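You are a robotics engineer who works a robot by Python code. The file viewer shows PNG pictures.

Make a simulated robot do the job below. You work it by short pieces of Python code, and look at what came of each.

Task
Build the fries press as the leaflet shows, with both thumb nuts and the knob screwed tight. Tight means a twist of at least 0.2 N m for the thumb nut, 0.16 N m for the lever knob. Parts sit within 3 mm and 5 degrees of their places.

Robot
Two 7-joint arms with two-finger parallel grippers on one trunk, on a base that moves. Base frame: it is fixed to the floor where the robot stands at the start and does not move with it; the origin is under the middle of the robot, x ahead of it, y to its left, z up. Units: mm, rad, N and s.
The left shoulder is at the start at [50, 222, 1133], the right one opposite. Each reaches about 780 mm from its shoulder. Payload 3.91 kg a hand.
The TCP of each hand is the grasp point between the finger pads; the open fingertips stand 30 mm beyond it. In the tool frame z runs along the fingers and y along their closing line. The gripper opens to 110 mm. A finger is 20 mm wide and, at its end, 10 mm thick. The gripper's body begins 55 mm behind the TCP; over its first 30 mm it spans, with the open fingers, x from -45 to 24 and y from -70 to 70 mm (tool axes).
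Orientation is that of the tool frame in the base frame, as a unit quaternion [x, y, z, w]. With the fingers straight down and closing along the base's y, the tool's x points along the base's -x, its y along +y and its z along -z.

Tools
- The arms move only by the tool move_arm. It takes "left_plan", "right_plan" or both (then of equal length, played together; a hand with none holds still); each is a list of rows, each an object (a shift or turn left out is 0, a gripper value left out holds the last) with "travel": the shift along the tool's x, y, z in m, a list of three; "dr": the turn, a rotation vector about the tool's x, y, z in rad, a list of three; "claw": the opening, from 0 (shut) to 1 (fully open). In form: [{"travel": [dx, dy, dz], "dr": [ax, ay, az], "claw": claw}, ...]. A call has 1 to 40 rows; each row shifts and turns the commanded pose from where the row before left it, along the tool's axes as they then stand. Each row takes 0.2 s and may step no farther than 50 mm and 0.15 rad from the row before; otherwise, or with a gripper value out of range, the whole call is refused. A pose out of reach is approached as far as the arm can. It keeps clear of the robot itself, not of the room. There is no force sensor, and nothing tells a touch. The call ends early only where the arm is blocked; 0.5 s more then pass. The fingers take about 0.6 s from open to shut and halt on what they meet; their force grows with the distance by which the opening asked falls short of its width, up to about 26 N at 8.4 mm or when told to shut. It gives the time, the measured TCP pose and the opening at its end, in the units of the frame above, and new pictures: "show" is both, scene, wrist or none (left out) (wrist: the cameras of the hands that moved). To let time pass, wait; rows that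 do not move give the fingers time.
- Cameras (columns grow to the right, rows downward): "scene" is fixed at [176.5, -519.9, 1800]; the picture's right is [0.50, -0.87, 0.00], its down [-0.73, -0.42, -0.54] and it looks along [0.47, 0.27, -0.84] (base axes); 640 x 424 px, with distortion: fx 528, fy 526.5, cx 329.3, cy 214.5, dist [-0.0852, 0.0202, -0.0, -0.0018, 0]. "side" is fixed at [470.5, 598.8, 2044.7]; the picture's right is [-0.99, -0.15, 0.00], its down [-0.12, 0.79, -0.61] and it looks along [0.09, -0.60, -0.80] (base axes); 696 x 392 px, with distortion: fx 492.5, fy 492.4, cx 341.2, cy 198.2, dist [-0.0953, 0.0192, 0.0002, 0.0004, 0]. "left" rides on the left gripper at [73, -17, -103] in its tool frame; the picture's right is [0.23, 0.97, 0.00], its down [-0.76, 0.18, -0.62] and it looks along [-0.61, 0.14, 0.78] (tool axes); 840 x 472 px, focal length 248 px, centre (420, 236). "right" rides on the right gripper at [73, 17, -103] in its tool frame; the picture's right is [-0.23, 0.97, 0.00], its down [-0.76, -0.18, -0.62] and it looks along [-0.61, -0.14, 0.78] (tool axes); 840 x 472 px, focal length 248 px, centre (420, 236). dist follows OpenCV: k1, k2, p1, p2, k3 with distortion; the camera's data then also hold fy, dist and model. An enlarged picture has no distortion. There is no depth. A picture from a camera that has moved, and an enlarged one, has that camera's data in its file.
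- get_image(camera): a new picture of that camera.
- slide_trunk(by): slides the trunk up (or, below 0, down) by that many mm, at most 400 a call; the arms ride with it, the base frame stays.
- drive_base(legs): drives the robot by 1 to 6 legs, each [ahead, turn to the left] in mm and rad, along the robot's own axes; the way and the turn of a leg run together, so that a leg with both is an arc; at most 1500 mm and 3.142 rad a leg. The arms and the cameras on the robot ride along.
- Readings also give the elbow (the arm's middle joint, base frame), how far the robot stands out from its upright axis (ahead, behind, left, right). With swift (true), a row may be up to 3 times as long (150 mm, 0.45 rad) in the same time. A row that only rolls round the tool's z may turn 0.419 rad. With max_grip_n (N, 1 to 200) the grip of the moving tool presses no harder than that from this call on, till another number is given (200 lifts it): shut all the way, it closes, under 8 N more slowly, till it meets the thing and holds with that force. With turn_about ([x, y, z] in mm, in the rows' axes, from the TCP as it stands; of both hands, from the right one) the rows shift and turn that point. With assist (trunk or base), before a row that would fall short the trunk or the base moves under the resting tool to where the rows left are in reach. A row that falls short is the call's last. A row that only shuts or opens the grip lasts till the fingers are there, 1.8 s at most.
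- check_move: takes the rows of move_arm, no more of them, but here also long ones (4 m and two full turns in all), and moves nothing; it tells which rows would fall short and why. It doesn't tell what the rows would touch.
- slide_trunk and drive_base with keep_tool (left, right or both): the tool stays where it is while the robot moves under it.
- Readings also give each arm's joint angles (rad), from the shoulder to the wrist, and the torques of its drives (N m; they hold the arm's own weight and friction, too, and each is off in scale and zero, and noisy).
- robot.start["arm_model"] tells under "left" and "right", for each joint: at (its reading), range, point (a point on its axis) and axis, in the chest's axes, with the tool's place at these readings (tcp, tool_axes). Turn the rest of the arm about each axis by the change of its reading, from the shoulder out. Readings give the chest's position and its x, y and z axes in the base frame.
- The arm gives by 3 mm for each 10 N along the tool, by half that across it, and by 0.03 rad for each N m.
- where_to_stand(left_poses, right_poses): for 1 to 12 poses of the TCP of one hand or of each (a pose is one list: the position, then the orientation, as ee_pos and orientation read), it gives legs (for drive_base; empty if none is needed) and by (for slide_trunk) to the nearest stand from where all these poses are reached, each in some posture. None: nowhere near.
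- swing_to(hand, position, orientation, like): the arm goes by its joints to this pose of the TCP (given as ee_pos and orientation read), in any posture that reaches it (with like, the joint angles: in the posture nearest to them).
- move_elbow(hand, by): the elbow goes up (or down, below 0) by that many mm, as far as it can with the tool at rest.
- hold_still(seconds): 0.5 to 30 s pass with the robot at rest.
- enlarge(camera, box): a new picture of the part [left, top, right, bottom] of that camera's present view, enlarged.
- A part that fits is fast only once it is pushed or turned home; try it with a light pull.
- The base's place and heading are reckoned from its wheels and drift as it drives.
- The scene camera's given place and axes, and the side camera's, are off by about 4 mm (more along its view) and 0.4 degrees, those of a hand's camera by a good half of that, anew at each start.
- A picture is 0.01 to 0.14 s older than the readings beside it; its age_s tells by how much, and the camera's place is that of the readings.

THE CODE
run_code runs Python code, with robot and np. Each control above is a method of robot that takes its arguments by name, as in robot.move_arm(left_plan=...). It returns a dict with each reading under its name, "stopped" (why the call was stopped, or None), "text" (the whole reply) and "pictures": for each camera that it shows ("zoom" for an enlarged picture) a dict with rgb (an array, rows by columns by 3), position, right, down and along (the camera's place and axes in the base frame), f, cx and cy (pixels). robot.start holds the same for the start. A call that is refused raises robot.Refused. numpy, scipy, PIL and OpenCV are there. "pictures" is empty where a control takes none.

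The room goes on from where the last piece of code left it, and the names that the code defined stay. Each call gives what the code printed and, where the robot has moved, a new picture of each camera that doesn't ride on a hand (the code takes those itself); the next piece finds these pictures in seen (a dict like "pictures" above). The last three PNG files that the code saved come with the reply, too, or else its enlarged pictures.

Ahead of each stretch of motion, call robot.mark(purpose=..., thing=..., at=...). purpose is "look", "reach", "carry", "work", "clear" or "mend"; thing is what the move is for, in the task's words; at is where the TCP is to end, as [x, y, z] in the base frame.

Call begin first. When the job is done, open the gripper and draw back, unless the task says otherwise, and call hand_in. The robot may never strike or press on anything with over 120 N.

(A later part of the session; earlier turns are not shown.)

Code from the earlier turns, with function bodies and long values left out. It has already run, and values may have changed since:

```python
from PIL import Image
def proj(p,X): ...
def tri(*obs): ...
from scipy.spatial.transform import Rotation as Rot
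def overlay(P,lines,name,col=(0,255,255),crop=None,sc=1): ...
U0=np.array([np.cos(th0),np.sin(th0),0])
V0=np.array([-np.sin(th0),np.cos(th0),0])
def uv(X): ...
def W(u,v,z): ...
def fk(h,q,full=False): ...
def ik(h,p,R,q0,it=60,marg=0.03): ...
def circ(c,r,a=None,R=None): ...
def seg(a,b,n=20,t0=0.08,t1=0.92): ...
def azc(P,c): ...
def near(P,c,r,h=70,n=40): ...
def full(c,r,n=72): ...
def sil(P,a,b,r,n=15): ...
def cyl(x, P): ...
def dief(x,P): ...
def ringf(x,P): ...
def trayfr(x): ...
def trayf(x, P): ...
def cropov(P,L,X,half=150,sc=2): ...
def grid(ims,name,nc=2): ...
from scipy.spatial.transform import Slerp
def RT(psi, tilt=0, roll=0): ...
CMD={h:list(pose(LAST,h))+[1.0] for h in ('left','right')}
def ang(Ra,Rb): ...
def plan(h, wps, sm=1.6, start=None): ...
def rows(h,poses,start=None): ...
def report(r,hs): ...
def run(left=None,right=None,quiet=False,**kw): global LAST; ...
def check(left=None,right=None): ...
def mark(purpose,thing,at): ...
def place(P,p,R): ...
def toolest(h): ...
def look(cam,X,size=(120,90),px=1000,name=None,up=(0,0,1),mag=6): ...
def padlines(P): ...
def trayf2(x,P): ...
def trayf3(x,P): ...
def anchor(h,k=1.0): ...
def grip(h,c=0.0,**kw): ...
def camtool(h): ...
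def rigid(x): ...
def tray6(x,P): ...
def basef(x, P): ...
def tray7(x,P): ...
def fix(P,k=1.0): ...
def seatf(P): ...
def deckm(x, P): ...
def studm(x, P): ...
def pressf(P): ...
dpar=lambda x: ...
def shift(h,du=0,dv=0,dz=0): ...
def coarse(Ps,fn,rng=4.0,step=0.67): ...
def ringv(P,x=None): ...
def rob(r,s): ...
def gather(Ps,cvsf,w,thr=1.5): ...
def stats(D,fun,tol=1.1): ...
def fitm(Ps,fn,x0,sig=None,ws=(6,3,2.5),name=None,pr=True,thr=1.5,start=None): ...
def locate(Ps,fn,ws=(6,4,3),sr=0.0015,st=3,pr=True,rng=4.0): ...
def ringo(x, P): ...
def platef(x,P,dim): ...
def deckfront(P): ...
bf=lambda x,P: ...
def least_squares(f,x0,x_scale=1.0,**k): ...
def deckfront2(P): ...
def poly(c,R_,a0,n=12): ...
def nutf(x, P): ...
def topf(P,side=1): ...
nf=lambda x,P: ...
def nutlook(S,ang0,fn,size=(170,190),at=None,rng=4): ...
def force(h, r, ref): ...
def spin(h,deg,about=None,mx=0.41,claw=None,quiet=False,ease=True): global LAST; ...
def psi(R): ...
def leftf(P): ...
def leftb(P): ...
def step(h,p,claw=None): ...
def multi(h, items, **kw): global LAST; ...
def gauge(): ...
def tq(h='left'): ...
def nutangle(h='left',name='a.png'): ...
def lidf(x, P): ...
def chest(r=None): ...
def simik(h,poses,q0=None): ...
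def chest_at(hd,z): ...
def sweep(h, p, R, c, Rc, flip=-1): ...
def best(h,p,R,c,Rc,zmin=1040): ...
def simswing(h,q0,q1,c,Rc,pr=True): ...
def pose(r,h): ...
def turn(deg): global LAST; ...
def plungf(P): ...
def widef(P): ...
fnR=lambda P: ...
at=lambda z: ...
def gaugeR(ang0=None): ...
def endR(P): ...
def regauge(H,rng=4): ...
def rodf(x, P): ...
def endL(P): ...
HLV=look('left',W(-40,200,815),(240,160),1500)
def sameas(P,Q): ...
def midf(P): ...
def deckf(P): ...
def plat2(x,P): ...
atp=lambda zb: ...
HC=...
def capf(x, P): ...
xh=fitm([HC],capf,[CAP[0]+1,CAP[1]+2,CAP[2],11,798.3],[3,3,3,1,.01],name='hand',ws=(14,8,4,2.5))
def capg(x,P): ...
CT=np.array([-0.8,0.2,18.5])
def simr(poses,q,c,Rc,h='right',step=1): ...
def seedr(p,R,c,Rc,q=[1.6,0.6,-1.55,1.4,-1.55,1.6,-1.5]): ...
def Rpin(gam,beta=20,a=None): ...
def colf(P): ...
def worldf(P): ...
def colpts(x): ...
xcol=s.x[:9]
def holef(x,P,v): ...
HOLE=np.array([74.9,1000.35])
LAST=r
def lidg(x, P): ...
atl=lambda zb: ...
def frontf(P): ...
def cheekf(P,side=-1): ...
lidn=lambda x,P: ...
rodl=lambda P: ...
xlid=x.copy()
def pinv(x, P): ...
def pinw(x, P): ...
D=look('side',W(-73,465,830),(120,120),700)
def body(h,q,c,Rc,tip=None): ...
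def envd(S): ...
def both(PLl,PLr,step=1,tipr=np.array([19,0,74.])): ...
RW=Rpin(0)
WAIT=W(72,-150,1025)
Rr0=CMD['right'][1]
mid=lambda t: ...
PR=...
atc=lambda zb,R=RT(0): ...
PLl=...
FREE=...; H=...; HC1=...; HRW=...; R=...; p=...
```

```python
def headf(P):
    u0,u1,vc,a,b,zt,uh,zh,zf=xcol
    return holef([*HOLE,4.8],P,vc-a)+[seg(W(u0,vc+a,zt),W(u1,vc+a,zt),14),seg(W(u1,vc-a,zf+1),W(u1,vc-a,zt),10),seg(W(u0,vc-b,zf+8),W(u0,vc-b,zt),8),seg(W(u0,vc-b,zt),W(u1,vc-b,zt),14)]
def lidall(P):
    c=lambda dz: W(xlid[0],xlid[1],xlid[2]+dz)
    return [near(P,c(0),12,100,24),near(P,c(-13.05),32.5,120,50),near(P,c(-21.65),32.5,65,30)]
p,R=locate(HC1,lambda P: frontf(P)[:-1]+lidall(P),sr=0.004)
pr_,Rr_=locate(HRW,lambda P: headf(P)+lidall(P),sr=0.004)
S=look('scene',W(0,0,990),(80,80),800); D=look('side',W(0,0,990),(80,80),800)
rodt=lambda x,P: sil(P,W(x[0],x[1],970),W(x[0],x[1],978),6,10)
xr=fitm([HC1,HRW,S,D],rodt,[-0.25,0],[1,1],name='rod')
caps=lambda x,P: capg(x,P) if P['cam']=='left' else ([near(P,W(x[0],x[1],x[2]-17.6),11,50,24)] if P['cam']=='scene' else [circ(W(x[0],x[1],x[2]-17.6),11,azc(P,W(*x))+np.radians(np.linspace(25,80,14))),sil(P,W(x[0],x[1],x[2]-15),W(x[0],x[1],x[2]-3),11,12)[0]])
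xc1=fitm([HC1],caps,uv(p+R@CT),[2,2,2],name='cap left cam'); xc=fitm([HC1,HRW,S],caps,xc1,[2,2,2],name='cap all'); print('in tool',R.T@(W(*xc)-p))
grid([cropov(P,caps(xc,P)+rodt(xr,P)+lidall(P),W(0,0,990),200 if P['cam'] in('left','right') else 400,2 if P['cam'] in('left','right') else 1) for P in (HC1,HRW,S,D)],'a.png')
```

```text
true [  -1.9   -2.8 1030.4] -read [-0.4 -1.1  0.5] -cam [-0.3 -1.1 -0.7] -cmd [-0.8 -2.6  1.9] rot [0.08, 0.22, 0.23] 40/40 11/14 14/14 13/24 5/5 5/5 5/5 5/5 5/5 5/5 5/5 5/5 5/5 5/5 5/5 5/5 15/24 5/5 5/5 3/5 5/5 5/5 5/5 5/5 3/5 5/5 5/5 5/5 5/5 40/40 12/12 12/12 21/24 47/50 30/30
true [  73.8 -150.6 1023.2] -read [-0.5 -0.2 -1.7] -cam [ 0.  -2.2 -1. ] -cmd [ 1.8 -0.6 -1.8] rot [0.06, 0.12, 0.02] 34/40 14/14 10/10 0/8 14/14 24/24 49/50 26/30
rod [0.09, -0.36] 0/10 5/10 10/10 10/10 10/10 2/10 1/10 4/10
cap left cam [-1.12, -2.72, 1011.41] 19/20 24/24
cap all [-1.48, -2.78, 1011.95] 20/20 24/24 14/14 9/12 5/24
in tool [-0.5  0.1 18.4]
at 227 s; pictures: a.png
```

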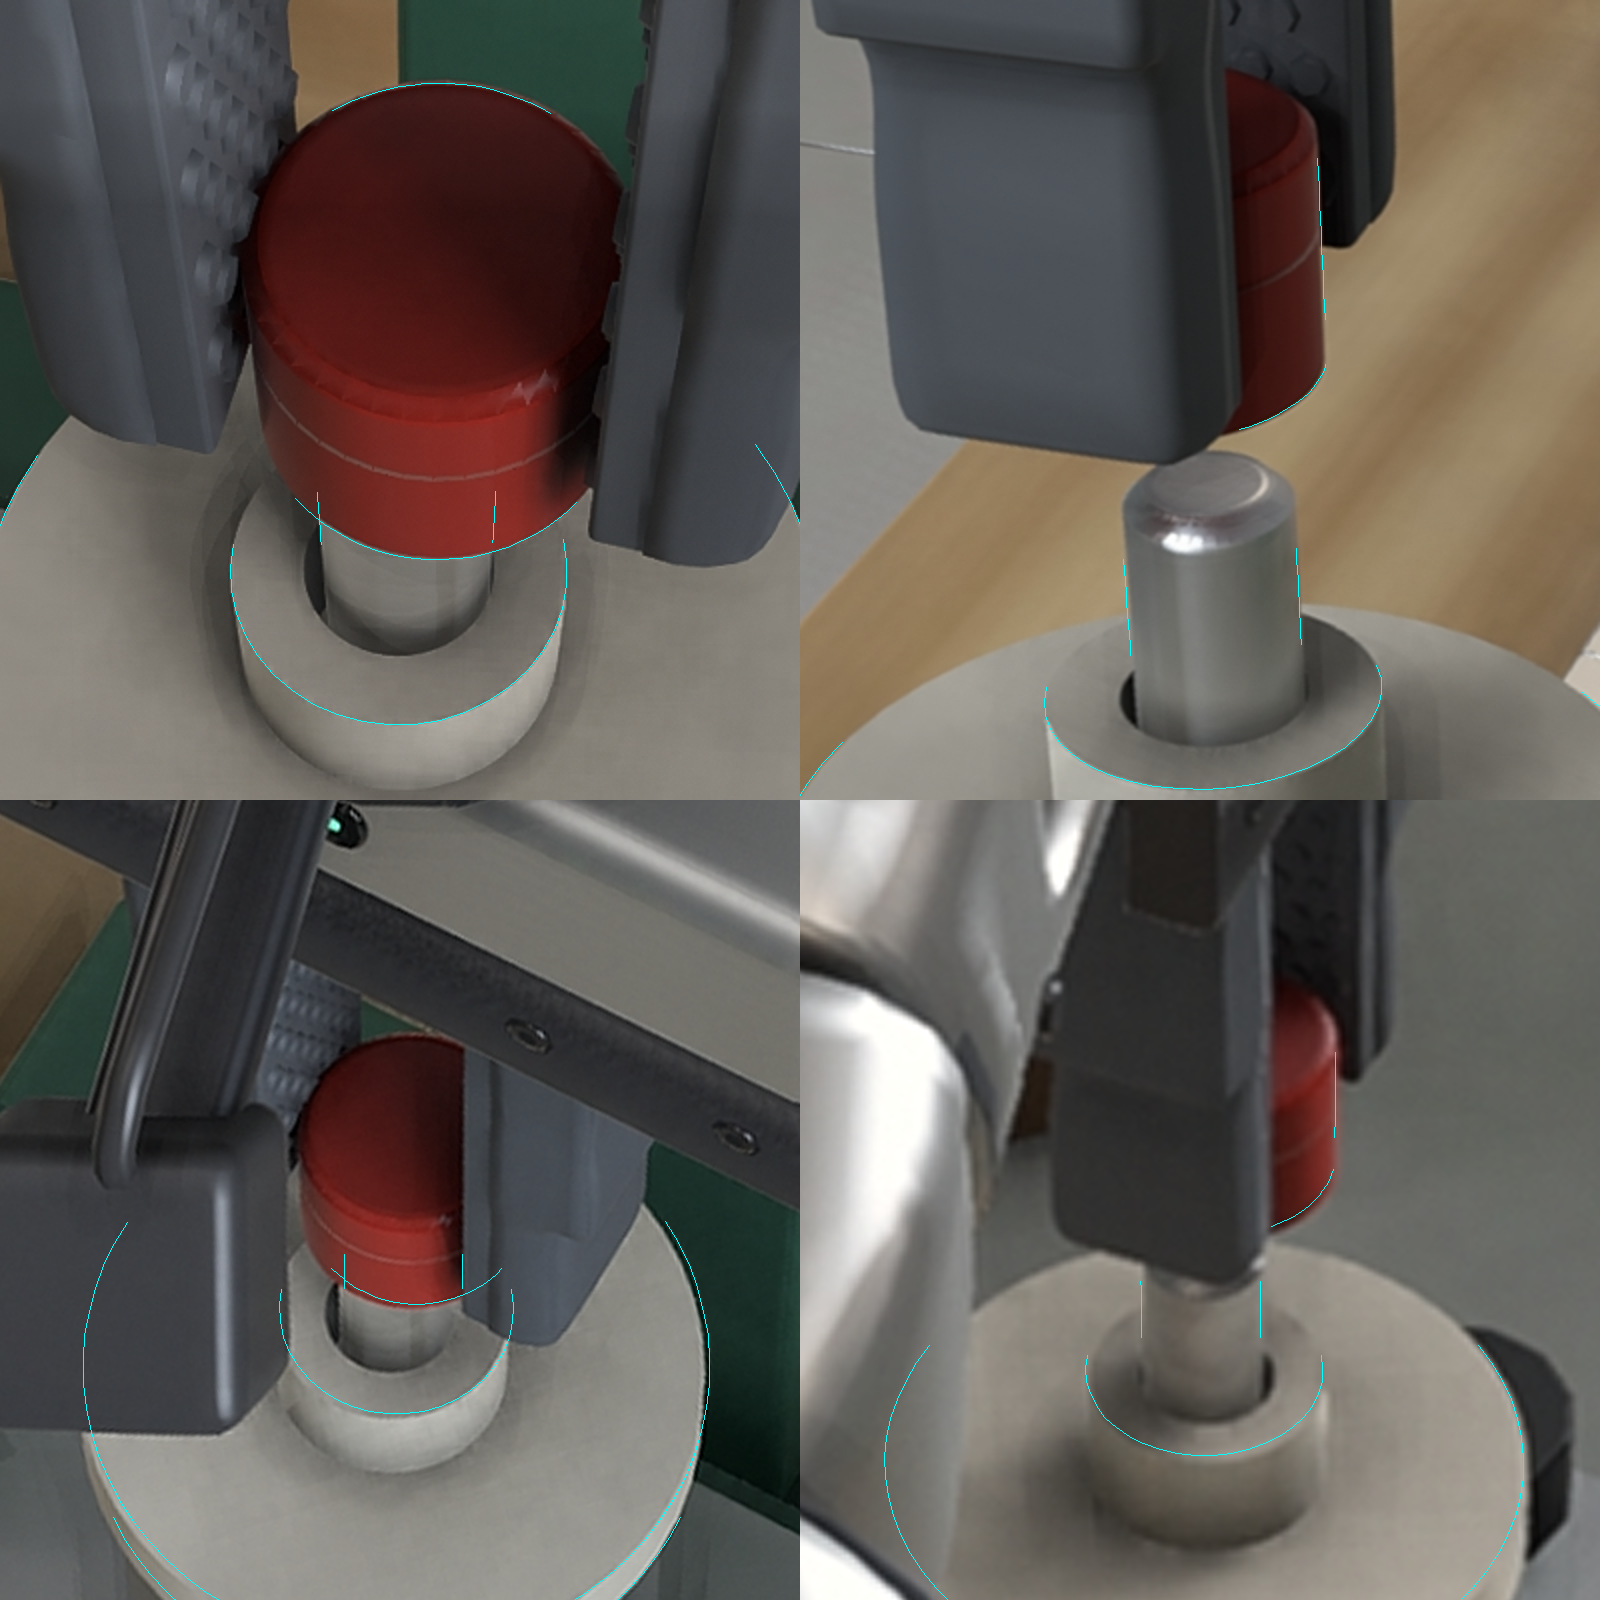

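```python
CT=np.array([-0.5,0.1,18.4]); Rc_=CMD['left'][1]
CMD['left'][0]=W(*xc)-Rc_@CT
atc=lambda zb: W(0.0,-0.35,zb+18)-Rc_@CT
run(left=plan('left',[(atc(987),None,None,5),(atc(977),None,None,4)],sm=1.2)); print(force('left',LAST,FREE))
def capnow():
    H=look('left',W(0,0,950),(230,200),1500); p,R=locate(H,lambda P: frontf(P)[:-1]+lidall(P)[1:],sr=0.004)
    H2=look('right',W(30,0,990),(200,160),1500); locate(H2,lambda P: headf(P)+lidall(P)[1:],sr=0.004,pr=False)
    x=fitm([H,H2],caps,uv(p+R@CT),[2,2,2],name='cap'); print('in tool',R.T@(W(*x)-p))
    grid([cropov(P,caps(x,P)+lidall(P),W(0,0,982),200,2) for P in (H,H2)],'a.png'); return x
xc=capnow()
```

```text
left t 228.2 at [   0.8    1.4 1012. ] err [ 1.3  1.8 -1.4] rot [-0.19, 0.26, -0.11] gap 20.9 q [1.67, -0.12, -1.46, 1.31, 1.65, -1.69, 1.43] elb [ -58.  280. 1168.] tq7 -0.06
  base [224.1, -210.6, -0.294] chest [225.9, -209.7, 1135.8] stopped None
[-1.   0.   2.2]
true [   0.1    0.  1013.8] -read [-0.6 -1.4  1.8] -cam [-0.8 -1.1  0.1] -cmd [0.6 0.5 0.4] rot [0.04, 0.23, 0.23] 40/40 14/14 14/14 14/24 5/5 5/5 5/5 5/5 5/5 5/5 5/5 5/5 5/5 5/5 5/5 5/5 16/24 5/5 5/5 4/5 5/5 5/5 5/5 5/5 4/5 5/5 5/5 5/5 5/5 40/40 12/12 12/12 46/50 30/30
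cap [0.64, 0.09, 995.22] 20/20 23/24 14/14 12/12
in tool [-0.6  0.2 18.6]
at 228 s; pictures: scene, side, a.png
```

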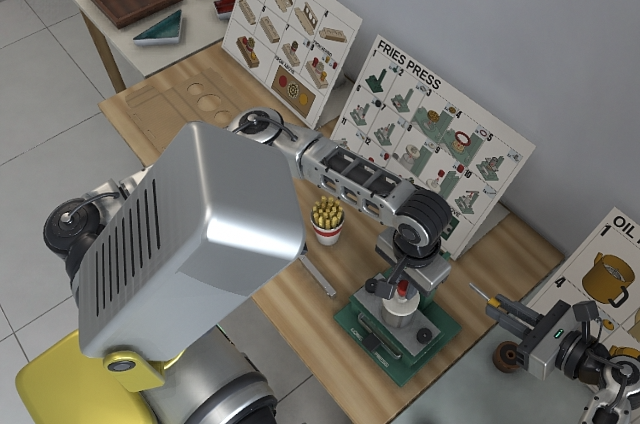

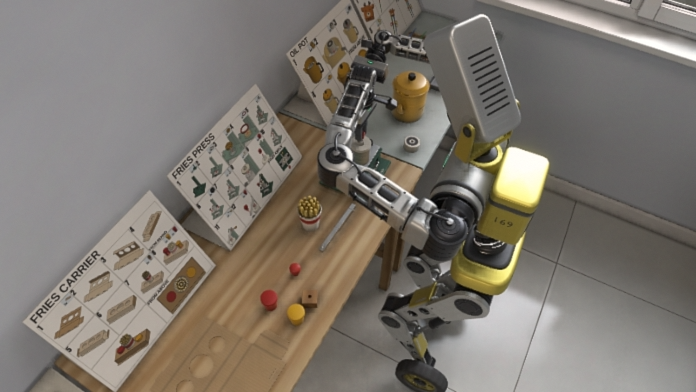

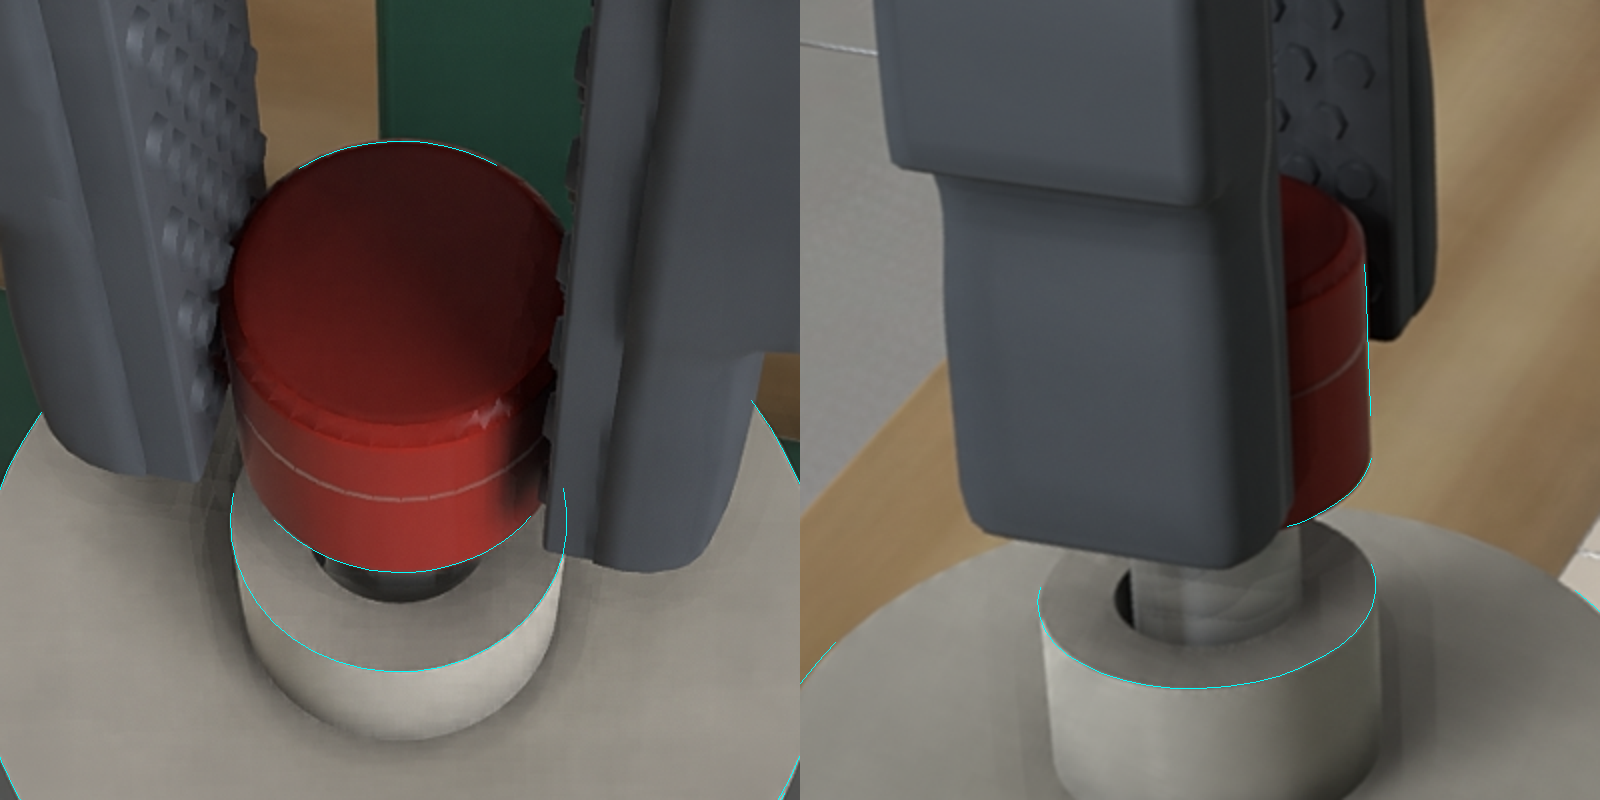

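```python
mark('work','cap',atc(973))
run(left=plan('left',[(atc(967)-0.5*U0-0.4*V0,None,None,4)],sm=1.0)); print(force('left',LAST,FREE))
xc=capnow()
```

```text
left t 229.0 at [  -0.1    0.4 1007.6] err [0.9 1.2 4.2] rot [-0.45, 0.07, -0.22] gap 20.9 q [1.66, -0.12, -1.47, 1.31, 1.64, -1.68, 1.43] elb [ -58.  285. 1166.] tq7 -0.04
  base [224.1, -210.6, -0.294] chest [224.0, -210.1, 1135.8] stopped None
[-0.5  1.1 14.1]
true [  -0.3   -0.  1009.4] -read [-0.2 -0.4  1.8] -cam [-0.7 -0.4 -0.7] -cmd [0.7 0.8 6. ] rot [0.15, 0.27, 0.36] 40/40 14/14 14/14 15/24 5/5 5/5 5/5 5/5 5/5 5/5 5/5 5/5 5/5 5/5 5/5 5/5 16/24 5/5 5/5 4/5 5/5 5/5 5/5 5/5 5/5 5/5 5/5 5/5 5/5 40/40 12/12 12/12 46/50 30/30
cap [0.33, -0.0, 990.88] 20/20 24/24 14/14 12/12
in tool [-0.7  0.2 18.5]
at 229 s; pictures: scene, side, a.png
```

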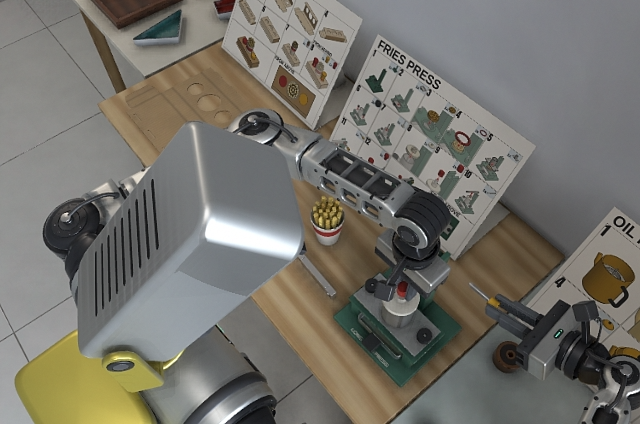

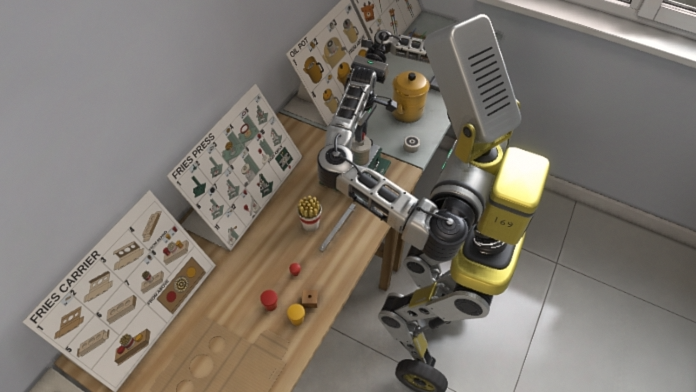

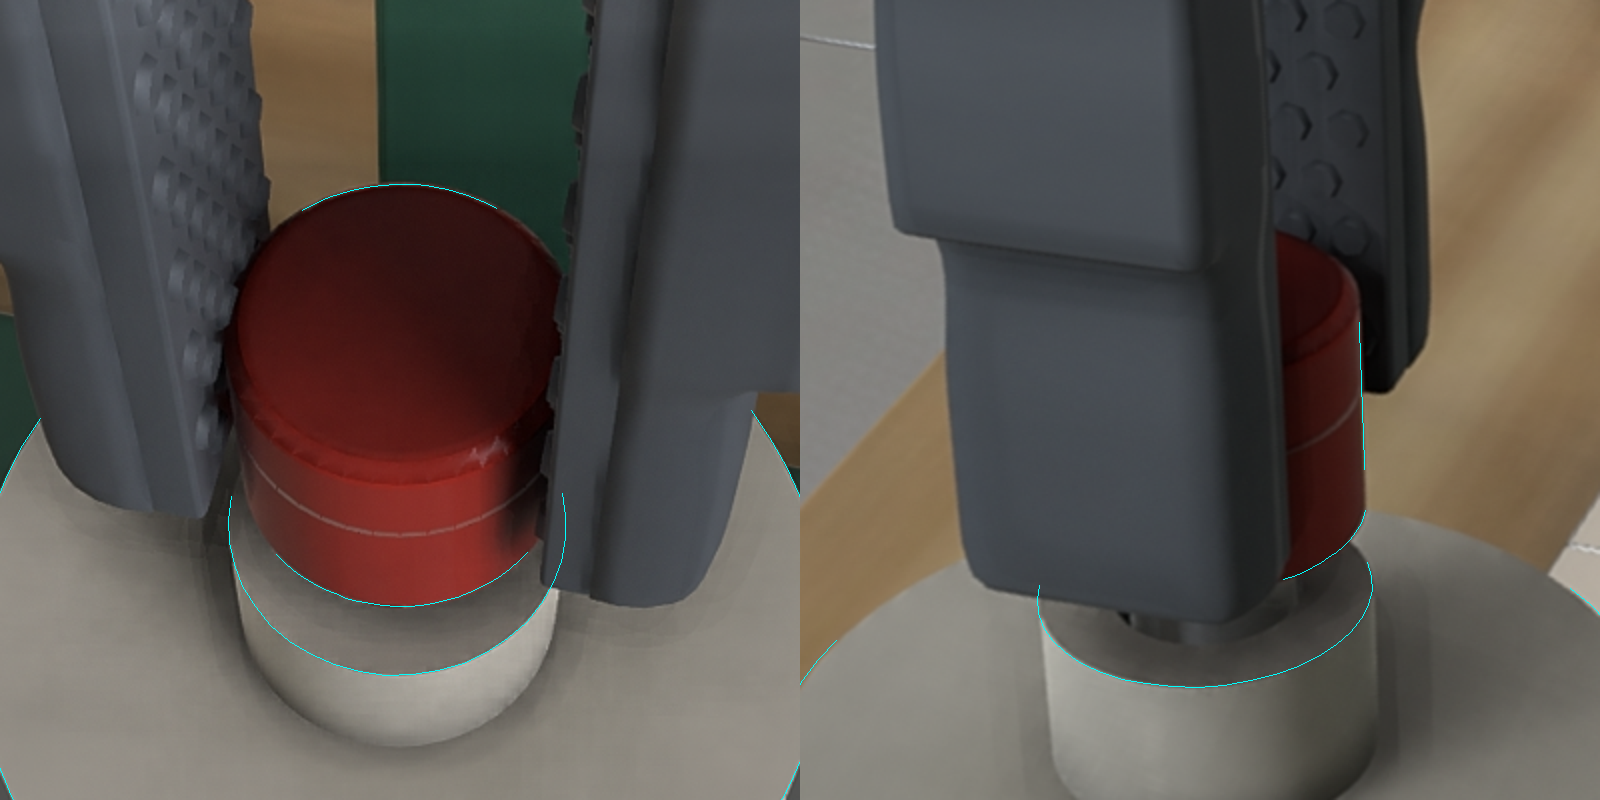

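```python
xcap=xc.copy()
# seam height from the close picture of the cap on the table
q=(375/1.6+400,533/1.6+350); az=azc(HC,W(xh[0],xh[1],808)); best_=min((np.linalg.norm(proj(HC,circ(W(xh[0],xh[1],z),11,np.array([az])))[0]-q),z) for z in np.arange(800,815,0.05)); print('seam over the bottom',best_[1]-798.3,'-> seam now at',xcap[2]-18+best_[1]-798.3)
LV=W(-34,224,812)
S=look('scene',LV,(240,240),1400); D=look('side',LV,(240,240),1400); RV_=look('right',LV,(120,160),1000); 
Image.fromarray(S['rgb']).save('a.png'); Image.fromarray(D['rgb']).save('b.png'); Image.fromarray(RV_['rgb']).save('c.png'); SLV,DLV=S,D
```

```text
seam over the bottom 10.649999999991905 -> seam now at 983.5286255076064
at 229 s; pictures: a.png, b.png, c.png
```

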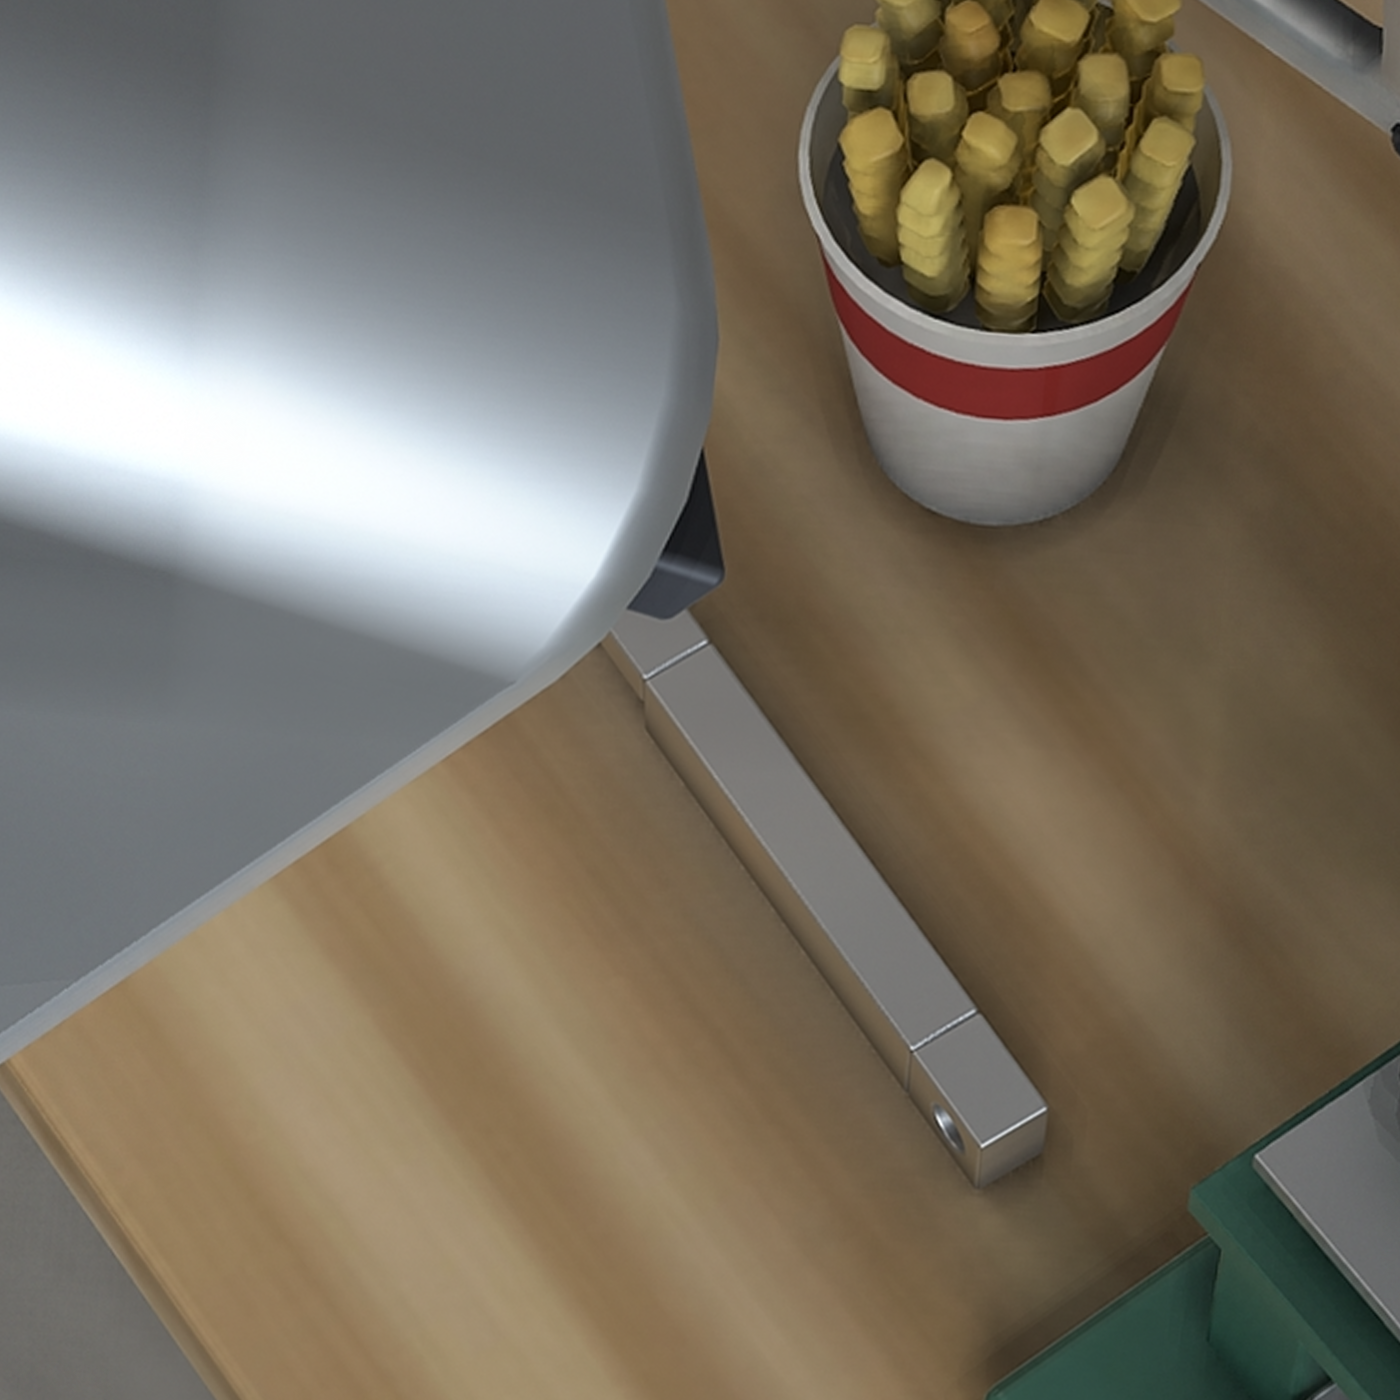

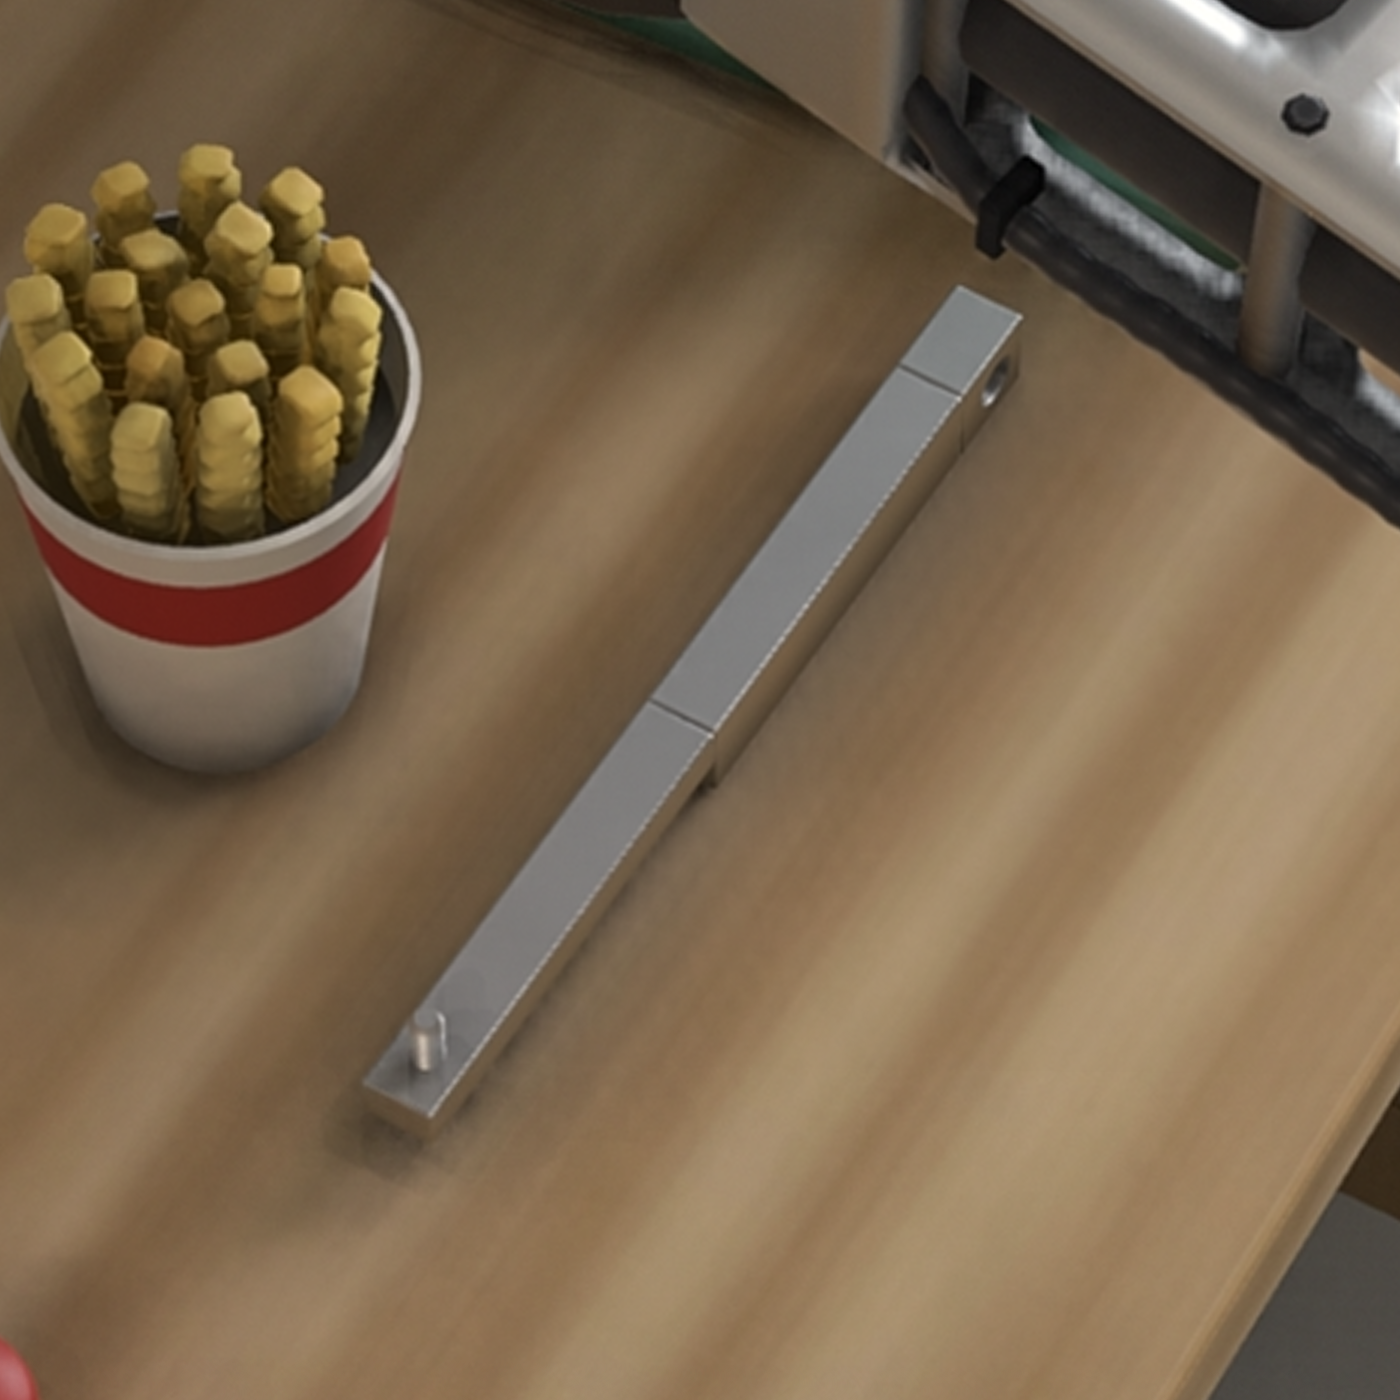

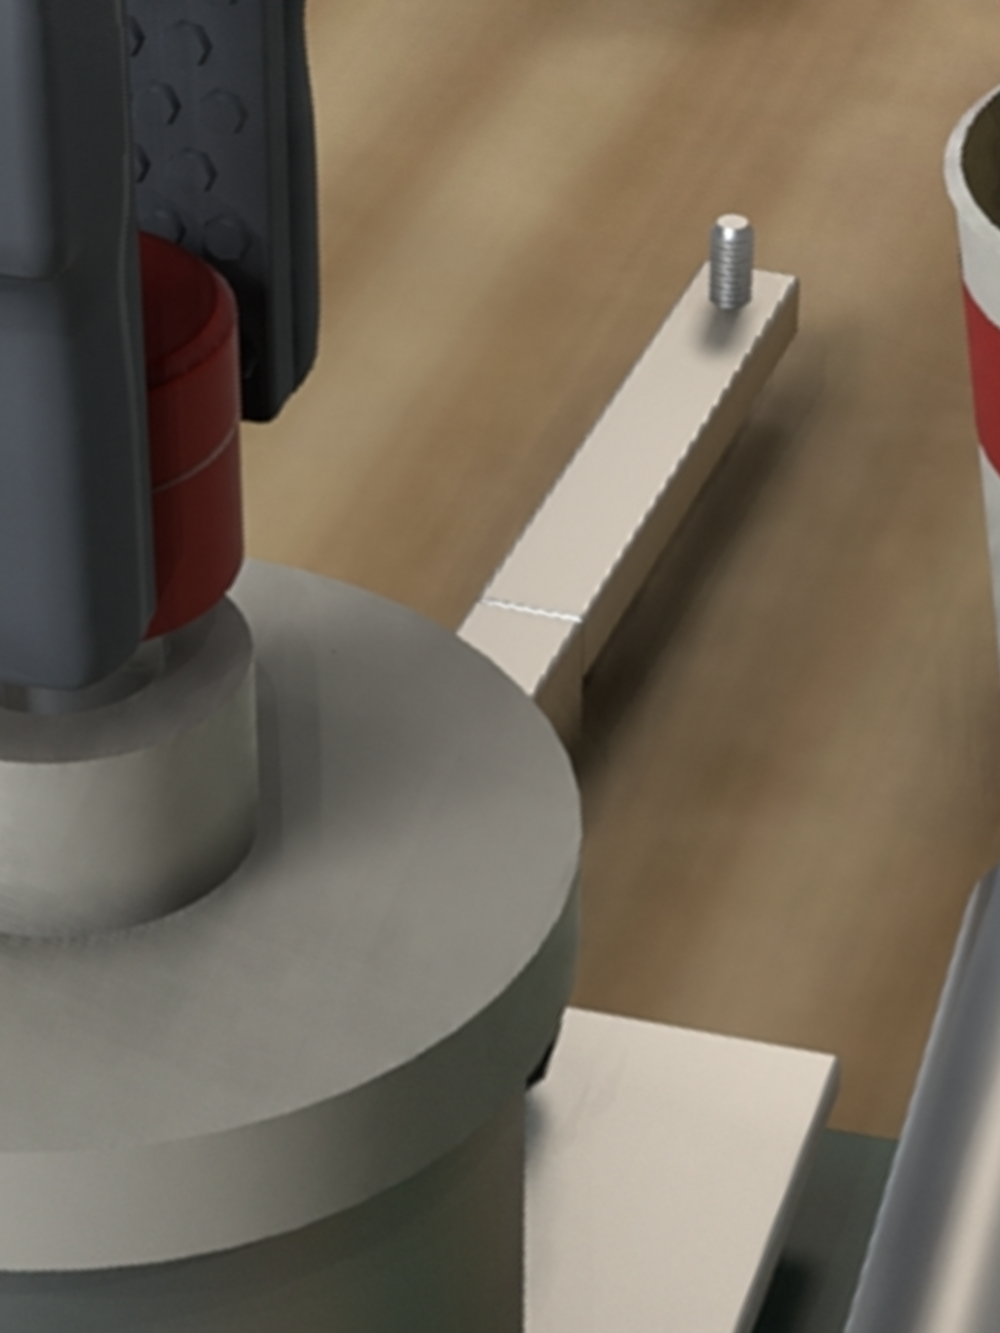

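```python
run(left=plan('left',[(shift('left',0,0,-3),None,None,4)],sm=1.0)); print(force('left',LAST,FREE))
xc=capnow()
# lever: s runs from the pivot end toward the stud; t to the side (+t = +u as it lies); top at z
def levpts(x):
    u,v,yaw,zt,w,s1,s2,L,th,th2,sh,zh,ss,hs=x; a=np.radians(yaw); T=lambda s,t,z: (u+s*np.sin(a)+t*np.cos(a),v+s*np.cos(a)-t*np.sin(a),zt+z)
    return dict(eM=T(0,-w,0),eP=T(0,w,0),s1M=T(s1,-w,0),s1P=T(s1,w,0),s2M=T(s2,-w,0),s2P=T(s2,w,0),LM=T(L,-w,0),LP=T(L,w,0),eMb=T(0,-w,-th),s2Mb=T(s2,-w,-th),LMb=T(L,-w,-th2),LPb=T(L,w,-th2),hM=T(sh,-w,-zh),st=T(ss,0,hs))
OB=[(SLV,dict(eM=(981,1146),eP=(1047,1107),s1M=(912,1050),s1P=(977,1012),s2M=(646,679),s2P=(709,643),eMb=(979,1188),hM=(946,1127))),
    (DLV,dict(eM=(1021,318),eP=(959,285),s1M=(960,398),s1P=(900,365),s2M=(713,734),s2P=(651,701),LM=(429,1117),LP=(364,1083),s2Mb=(716,786),LMb=(431,1145),hM=(995,382),st=(426,1020))),
    (HLV,dict(eM=(676,958),eP=(764,971),s1M=(697,816),s1P=(783,826),s2M=(769,306),s2P=(847,315))),
    (RV_,dict(LP=(796,279),LPb=(798,327),s2M=(482,600),s2P=(582,619),st=(732,221)))]
locate(HRW,lambda P: headf(P)+lidall(P),sr=0.004,pr=False); sameas(RV_,HRW)
def f(x):
    pts=levpts(x[:14]); r=[]
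    for i,(P,o) in enumerate(OB):
        for k,q in o.items(): r+=list((proj(P,W(*pts[k])[None]+x[14+3*i:17+3*i])[0]-q)/1.5)
    return np.r_[r,x[14:]/np.repeat([.4,.4,.4,1.5],3),(x[3]-x[8]-798.3)/0.2]
s=least_squares(f,np.r_[-42,127,4.5,816,6.25,18,95,194,18,10,9,9,185,13,np.zeros(12)]); xlv=s.x[:14]
print(dict(zip('u,v,yaw,zt,w,s1,s2,L,th,th2,sh,zh,ss,hs'.split(','),np.round(xlv,2).tolist())),np.round(s.x[14:],1),np.abs(s.fun).max())
```

```text
left t 229.6 at [  -0.1    0.2 1007.4] err [0.9 1.  7. ] rot [-0.57, 0.09, -0.22] gap 20.9 q [1.66, -0.12, -1.47, 1.31, 1.63, -1.68, 1.43] elb [ -58.  285. 1166.] tq7 -0.11
  base [224.1, -210.6, -0.294] chest [223.8, -210.0, 1135.7] stopped None
[-1.1  2.  19.4]
true [  -0.3   -0.2 1009.3] -read [-0.2 -0.4  1.9] -cam [-0.6 -0.2 -0.6] -cmd [0.7 0.6 8.9] rot [0.15, 0.21, 0.39] 40/40 14/14 14/14 16/24 5/5 5/5 5/5 5/5 5/5 5/5 5/5 5/5 5/5 5/5 5/5 5/5 16/24 5/5 5/5 4/5 5/5 5/5 5/5 5/5 4/5 5/5 5/5 5/5 5/5 40/40 12/12 12/12 47/50 30/30
cap [0.32, -0.26, 990.86] 20/20 24/24 14/14 12/12
in tool [-0.7  0.1 18.4]
{'u': -41.57, 'v': 127.29, 'yaw': 4.32, 'zt': 815.37, 'w': 6.49, 's1': 20.81, 's2': 103.86, 'L': 193.87, 'th': 16.93, 'th2': 8.07, 'sh': 9.24, 'zh': 9.06, 'ss': 184.28, 'hs': 12.22} [ 0.1  0.2  0.  -0.2 -0.2  0.1 -0.  -0.   0.4  1.8  0.9 -0.2] 1.8984619968448821
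at 230 s; pictures: scene, side, a.png
```

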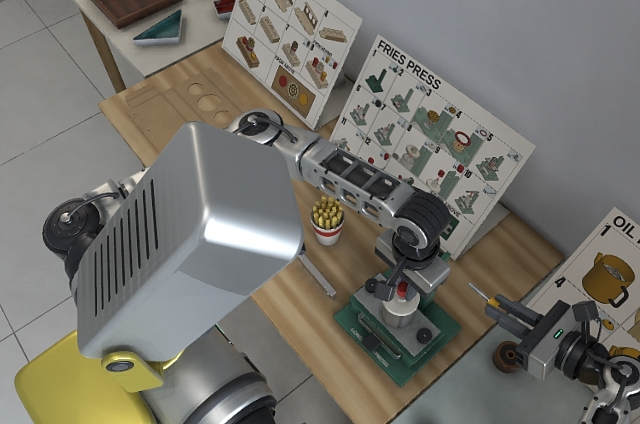

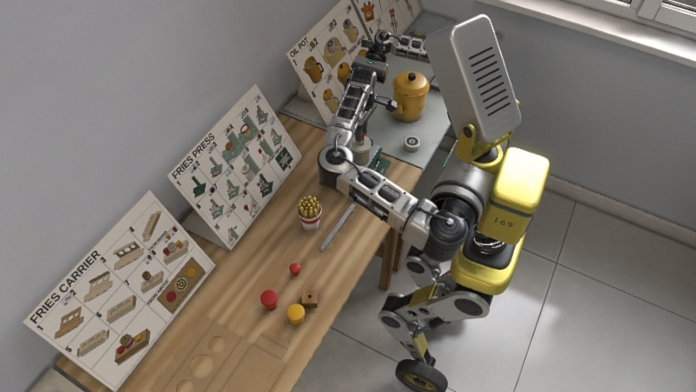

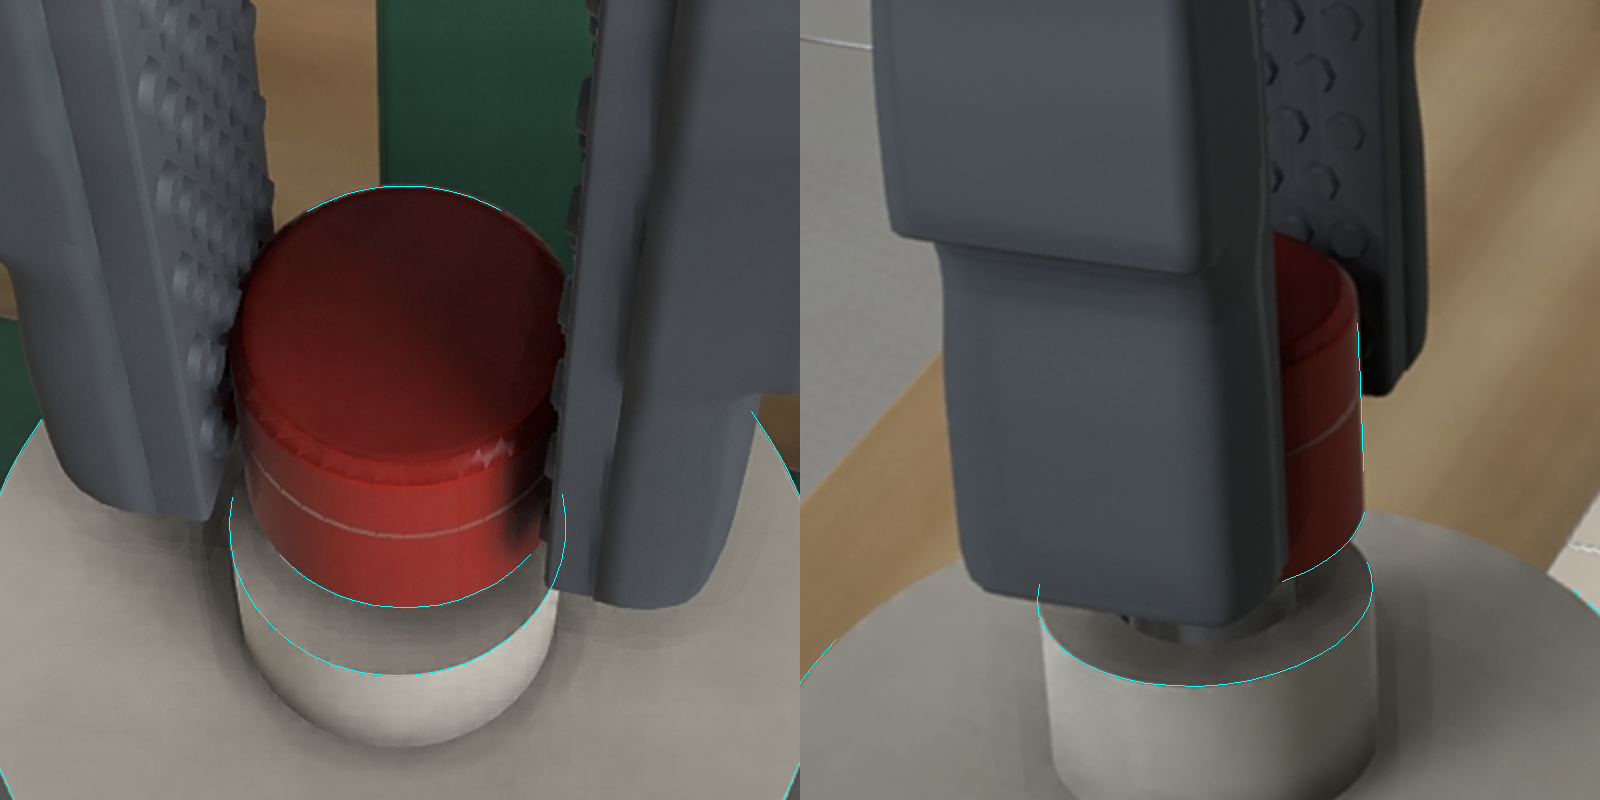

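```python
xcap=xc.copy()
xcup=fitm([SLV,DLV],lambda x,P: [near(P,W(*x[:3]),x[3],100,40)],[48,246,883,36],[3,3,5,4],name='cup rim',ws=(25,12,5,3))
for a,b in (((866,42),(33,296)),((931,178),(347,255)),((1011,226),(294,186)),((872,132),(354,306)),((866,42),(307,385))):
    X,res=tri((SLV,*a),(DLV,*b)); print(uv(X),res)
grid([cropov(P,[full(W(*xcup[:3]),xcup[3])],W(*xcup[:3]),300,1) for P in (SLV,DLV)],'a.png')
def levT(s,t,z,x=None):
    u,v,yaw,zt=xlv[:4] if x is None else x; a=np.radians(yaw); return W(u+s*np.sin(a)+t*np.cos(a),v+s*np.cos(a)-t*np.sin(a),zt+z)
for s_,tl in ((82,0),(62,0),(55,0),(68,-10),(64,-10),(76,-20)):
    R=RT(-94.3,tl); p=levT(s_,0,-6.5)-23*R[:,2]
    B=np.array([[x,y,z] for x in np.linspace(-24,24,9) for y in np.linspace(-60,60,25) for z in (-55,-65,-75,-85)])@R.T+p
    B=np.array([uv(b) for b in B]); B=B[B[:,2]<925]
    print(s_,tl,'body to cup axis',round(np.hypot(B[:,0]-xcup[0],B[:,1]-xcup[1]).min(),1),'tip corner z',round((p+R@[[10,-10],[0,0],[30,30]]).T[:,2].min() if False else min((p+R@[k,0,30])[2] for k in (10,-10)),1))
```

```text
cup rim [47.91, 245.53, 880.39, 34.43] 40/40 35/40
[ 48.8 266.7 910.5] [18.1 18.1]
[ 22.8 234.6 914.1] [2.6 2.6]
[ 34.9 223.4 908. ] [7.1 7.1]
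[ 17.2 245.1 917.8] [0.9 0.9]
[ 22.5 259.7 915.6] [4. 4.]
82 0 body to cup axis 27.6 tip corner z 801.9
62 0 body to cup axis 43.6 tip corner z 801.9
55 0 body to cup axis 49.9 tip corner z 801.9
68 -10 body to cup axis 50.8 tip corner z 800.2
64 -10 body to cup axis 54.5 tip corner z 800.2
76 -20 body to cup axis 56.5 tip corner z 798.9
at 230 s; pictures: a.png
```

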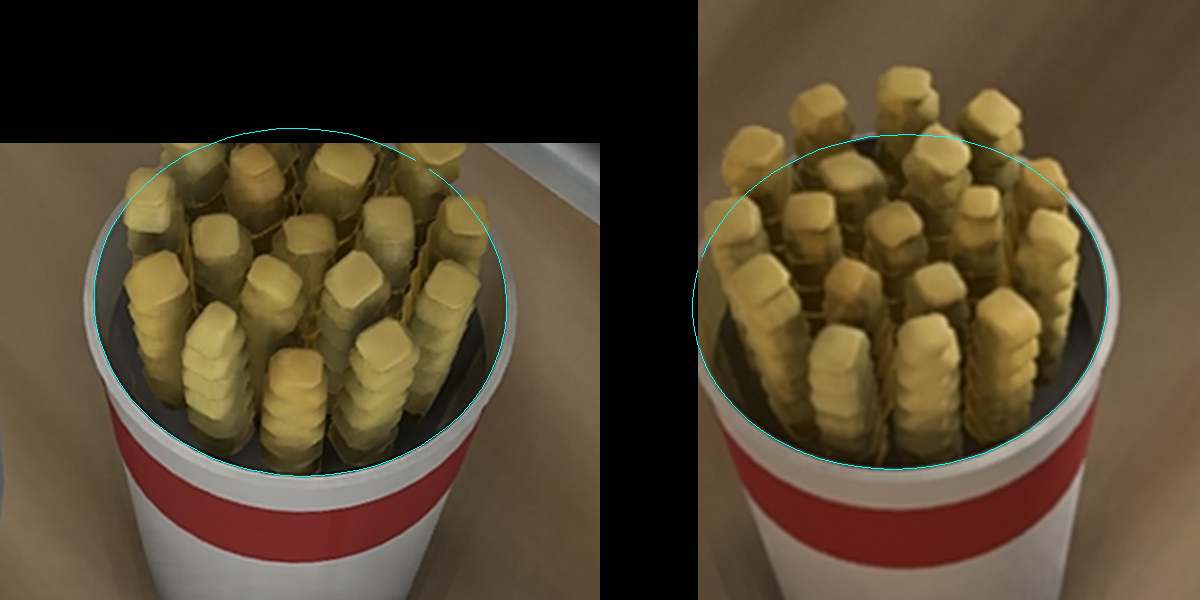

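```python
mark('clear','cap',shift('left',0,0,35))
Rc_=CMD['left'][1]
run(left=[(shift('left',0,0,8),Rc_,0.0),(shift('left',0,0,8.5),Rc_,0.29)],quiet=True)
RG=RT(-90-xlv[2]); gv=levT(60,0,0)+[0,0,16.3]; print(uv(gv))
PL=plan('left',[(shift('left',0,0,26),None,None,20),(W(-25,110,1020),RT(-50),0.26,40),(W(-37,178,930),RG,None,40),(gv+[0,0,36],RG,None,25)],sm=1.6)
hold=[tuple(CMD['right'])]; both(PL,hold,step=2)
if check(left=PL):
    mark('reach','lever',gv); run(left=PL)
    H=look('left',levT(70,0,0),(220,220),1400); HV=H
    def levf(x,P,s0=2,s1=150):
        w=6.85; L=[]
        for t in (w,-w):
            seen=(P['position']-levT(50,t,0,x))@(levT(50,t,0,x)-levT(50,0,0,x))>0
            L.append(seg(levT(s0,t*0.96,0,x),levT(s1,t*0.96,0,x),40,0,1))
        return L+[seg(levT(s,-6,0,x),levT(s,6,0,x),10) for s in (0,xlv[5],xlv[6])]
    overlay(H,levf(xlv[:4],H)+padlines(H)+endL(H),'a.png')
```

```text
[-37.1 187.1 831.7]
0 L [  -1.   -1. 1015.] [1.7, -0.1, -1.5, 1.3, 1.6, -1.7, 1.4] 0 ('barrel', -19) R [  72. -150. 1025.] [1.0, 1.1, -1.0, 1.4, -0.6, 1.4, -1.4] 0 ('pot', 49) gap 68
2 L [  -5.   15. 1033.] [1.7, -0.1, -1.4, 1.4, 1.7, -1.7, 1.3] 0 ('barrel', -1) R [  72. -150. 1025.] [1.0, 1.1, -1.0, 1.4, -0.6, 1.4, -1.4] 0 ('pot', 49) gap 88
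4 L [ -12.   51. 1028.] [1.7, 0.1, -1.4, 1.5, 1.7, -1.7, 1.1] 0 ('barrel', 2) R [  72. -150. 1025.] [1.0, 1.1, -1.0, 1.4, -0.6, 1.4, -1.4] 0 ('pot', 49) gap 119
6 L [ -20.   88. 1023.] [1.6, 0.2, -1.4, 1.7, 1.7, -1.7, 0.8] 0 ('barrel', 32) R [  72. -150. 1025.] [1.0, 1.1, -1.0, 1.4, -0.6, 1.4, -1.4] 0 ('pot', 49) gap 147
8 L [ -27.  120. 1007.] [1.6, 0.3, -1.4, 1.8, 1.6, -1.7, 0.5] 0 ('barrel', 63) R [  72. -150. 1025.] [1.0, 1.1, -1.0, 1.4, -0.6, 1.4, -1.4] 0 ('pot', 49) gap 168
10 L [-31. 145. 974.] [1.5, 0.4, -1.4, 1.9, 1.6, -1.7, 0.2] 0 ('fries', 56) R [  72. -150. 1025.] [1.0, 1.1, -1.0, 1.4, -0.6, 1.4, -1.4] 0 ('pot', 49) gap 185
12 L [-36. 170. 941.] [1.5, 0.5, -1.5, 2.0, 1.5, -1.6, -0.1] 0 ('fries', 33) R [  72. -150. 1025.] [1.0, 1.1, -1.0, 1.4, -0.6, 1.4, -1.4] 0 ('pot', 49) gap 210
14 L [-37. 183. 897.] [1.4, 0.5, -1.6, 2.0, 1.4, -1.6, -0.2] 0 ('fries', 22) R [  72. -150. 1025.] [1.0, 1.1, -1.0, 1.4, -0.6, 1.4, -1.4] 0 ('pot', 49) gap 226
16 L [-37. 187. 868.] [1.4, 0.5, -1.6, 2.0, 1.3, -1.5, -0.2] 0 ('fries', -3) R [  72. -150. 1025.] [1.0, 1.1, -1.0, 1.4, -0.6, 1.4, -1.4] 0 ('pot', 49) gap 228
17 rows: every row is in reach
left t 234.2 at [-37.6 188.6 867.7] err [-0.6  1.4  0. ] rot [-0.22, 0.13, -0.32] gap 28.9 q [1.34, 0.53, -1.59, 1.98, 1.34, -1.52, -0.21] elb [ -94.  471. 1074.] tq7 -0.01
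  base [224.1, -210.6, -0.294] chest [223.4, -209.0, 1135.1] stopped None
at 234 s; pictures: scene, side, a.png
```

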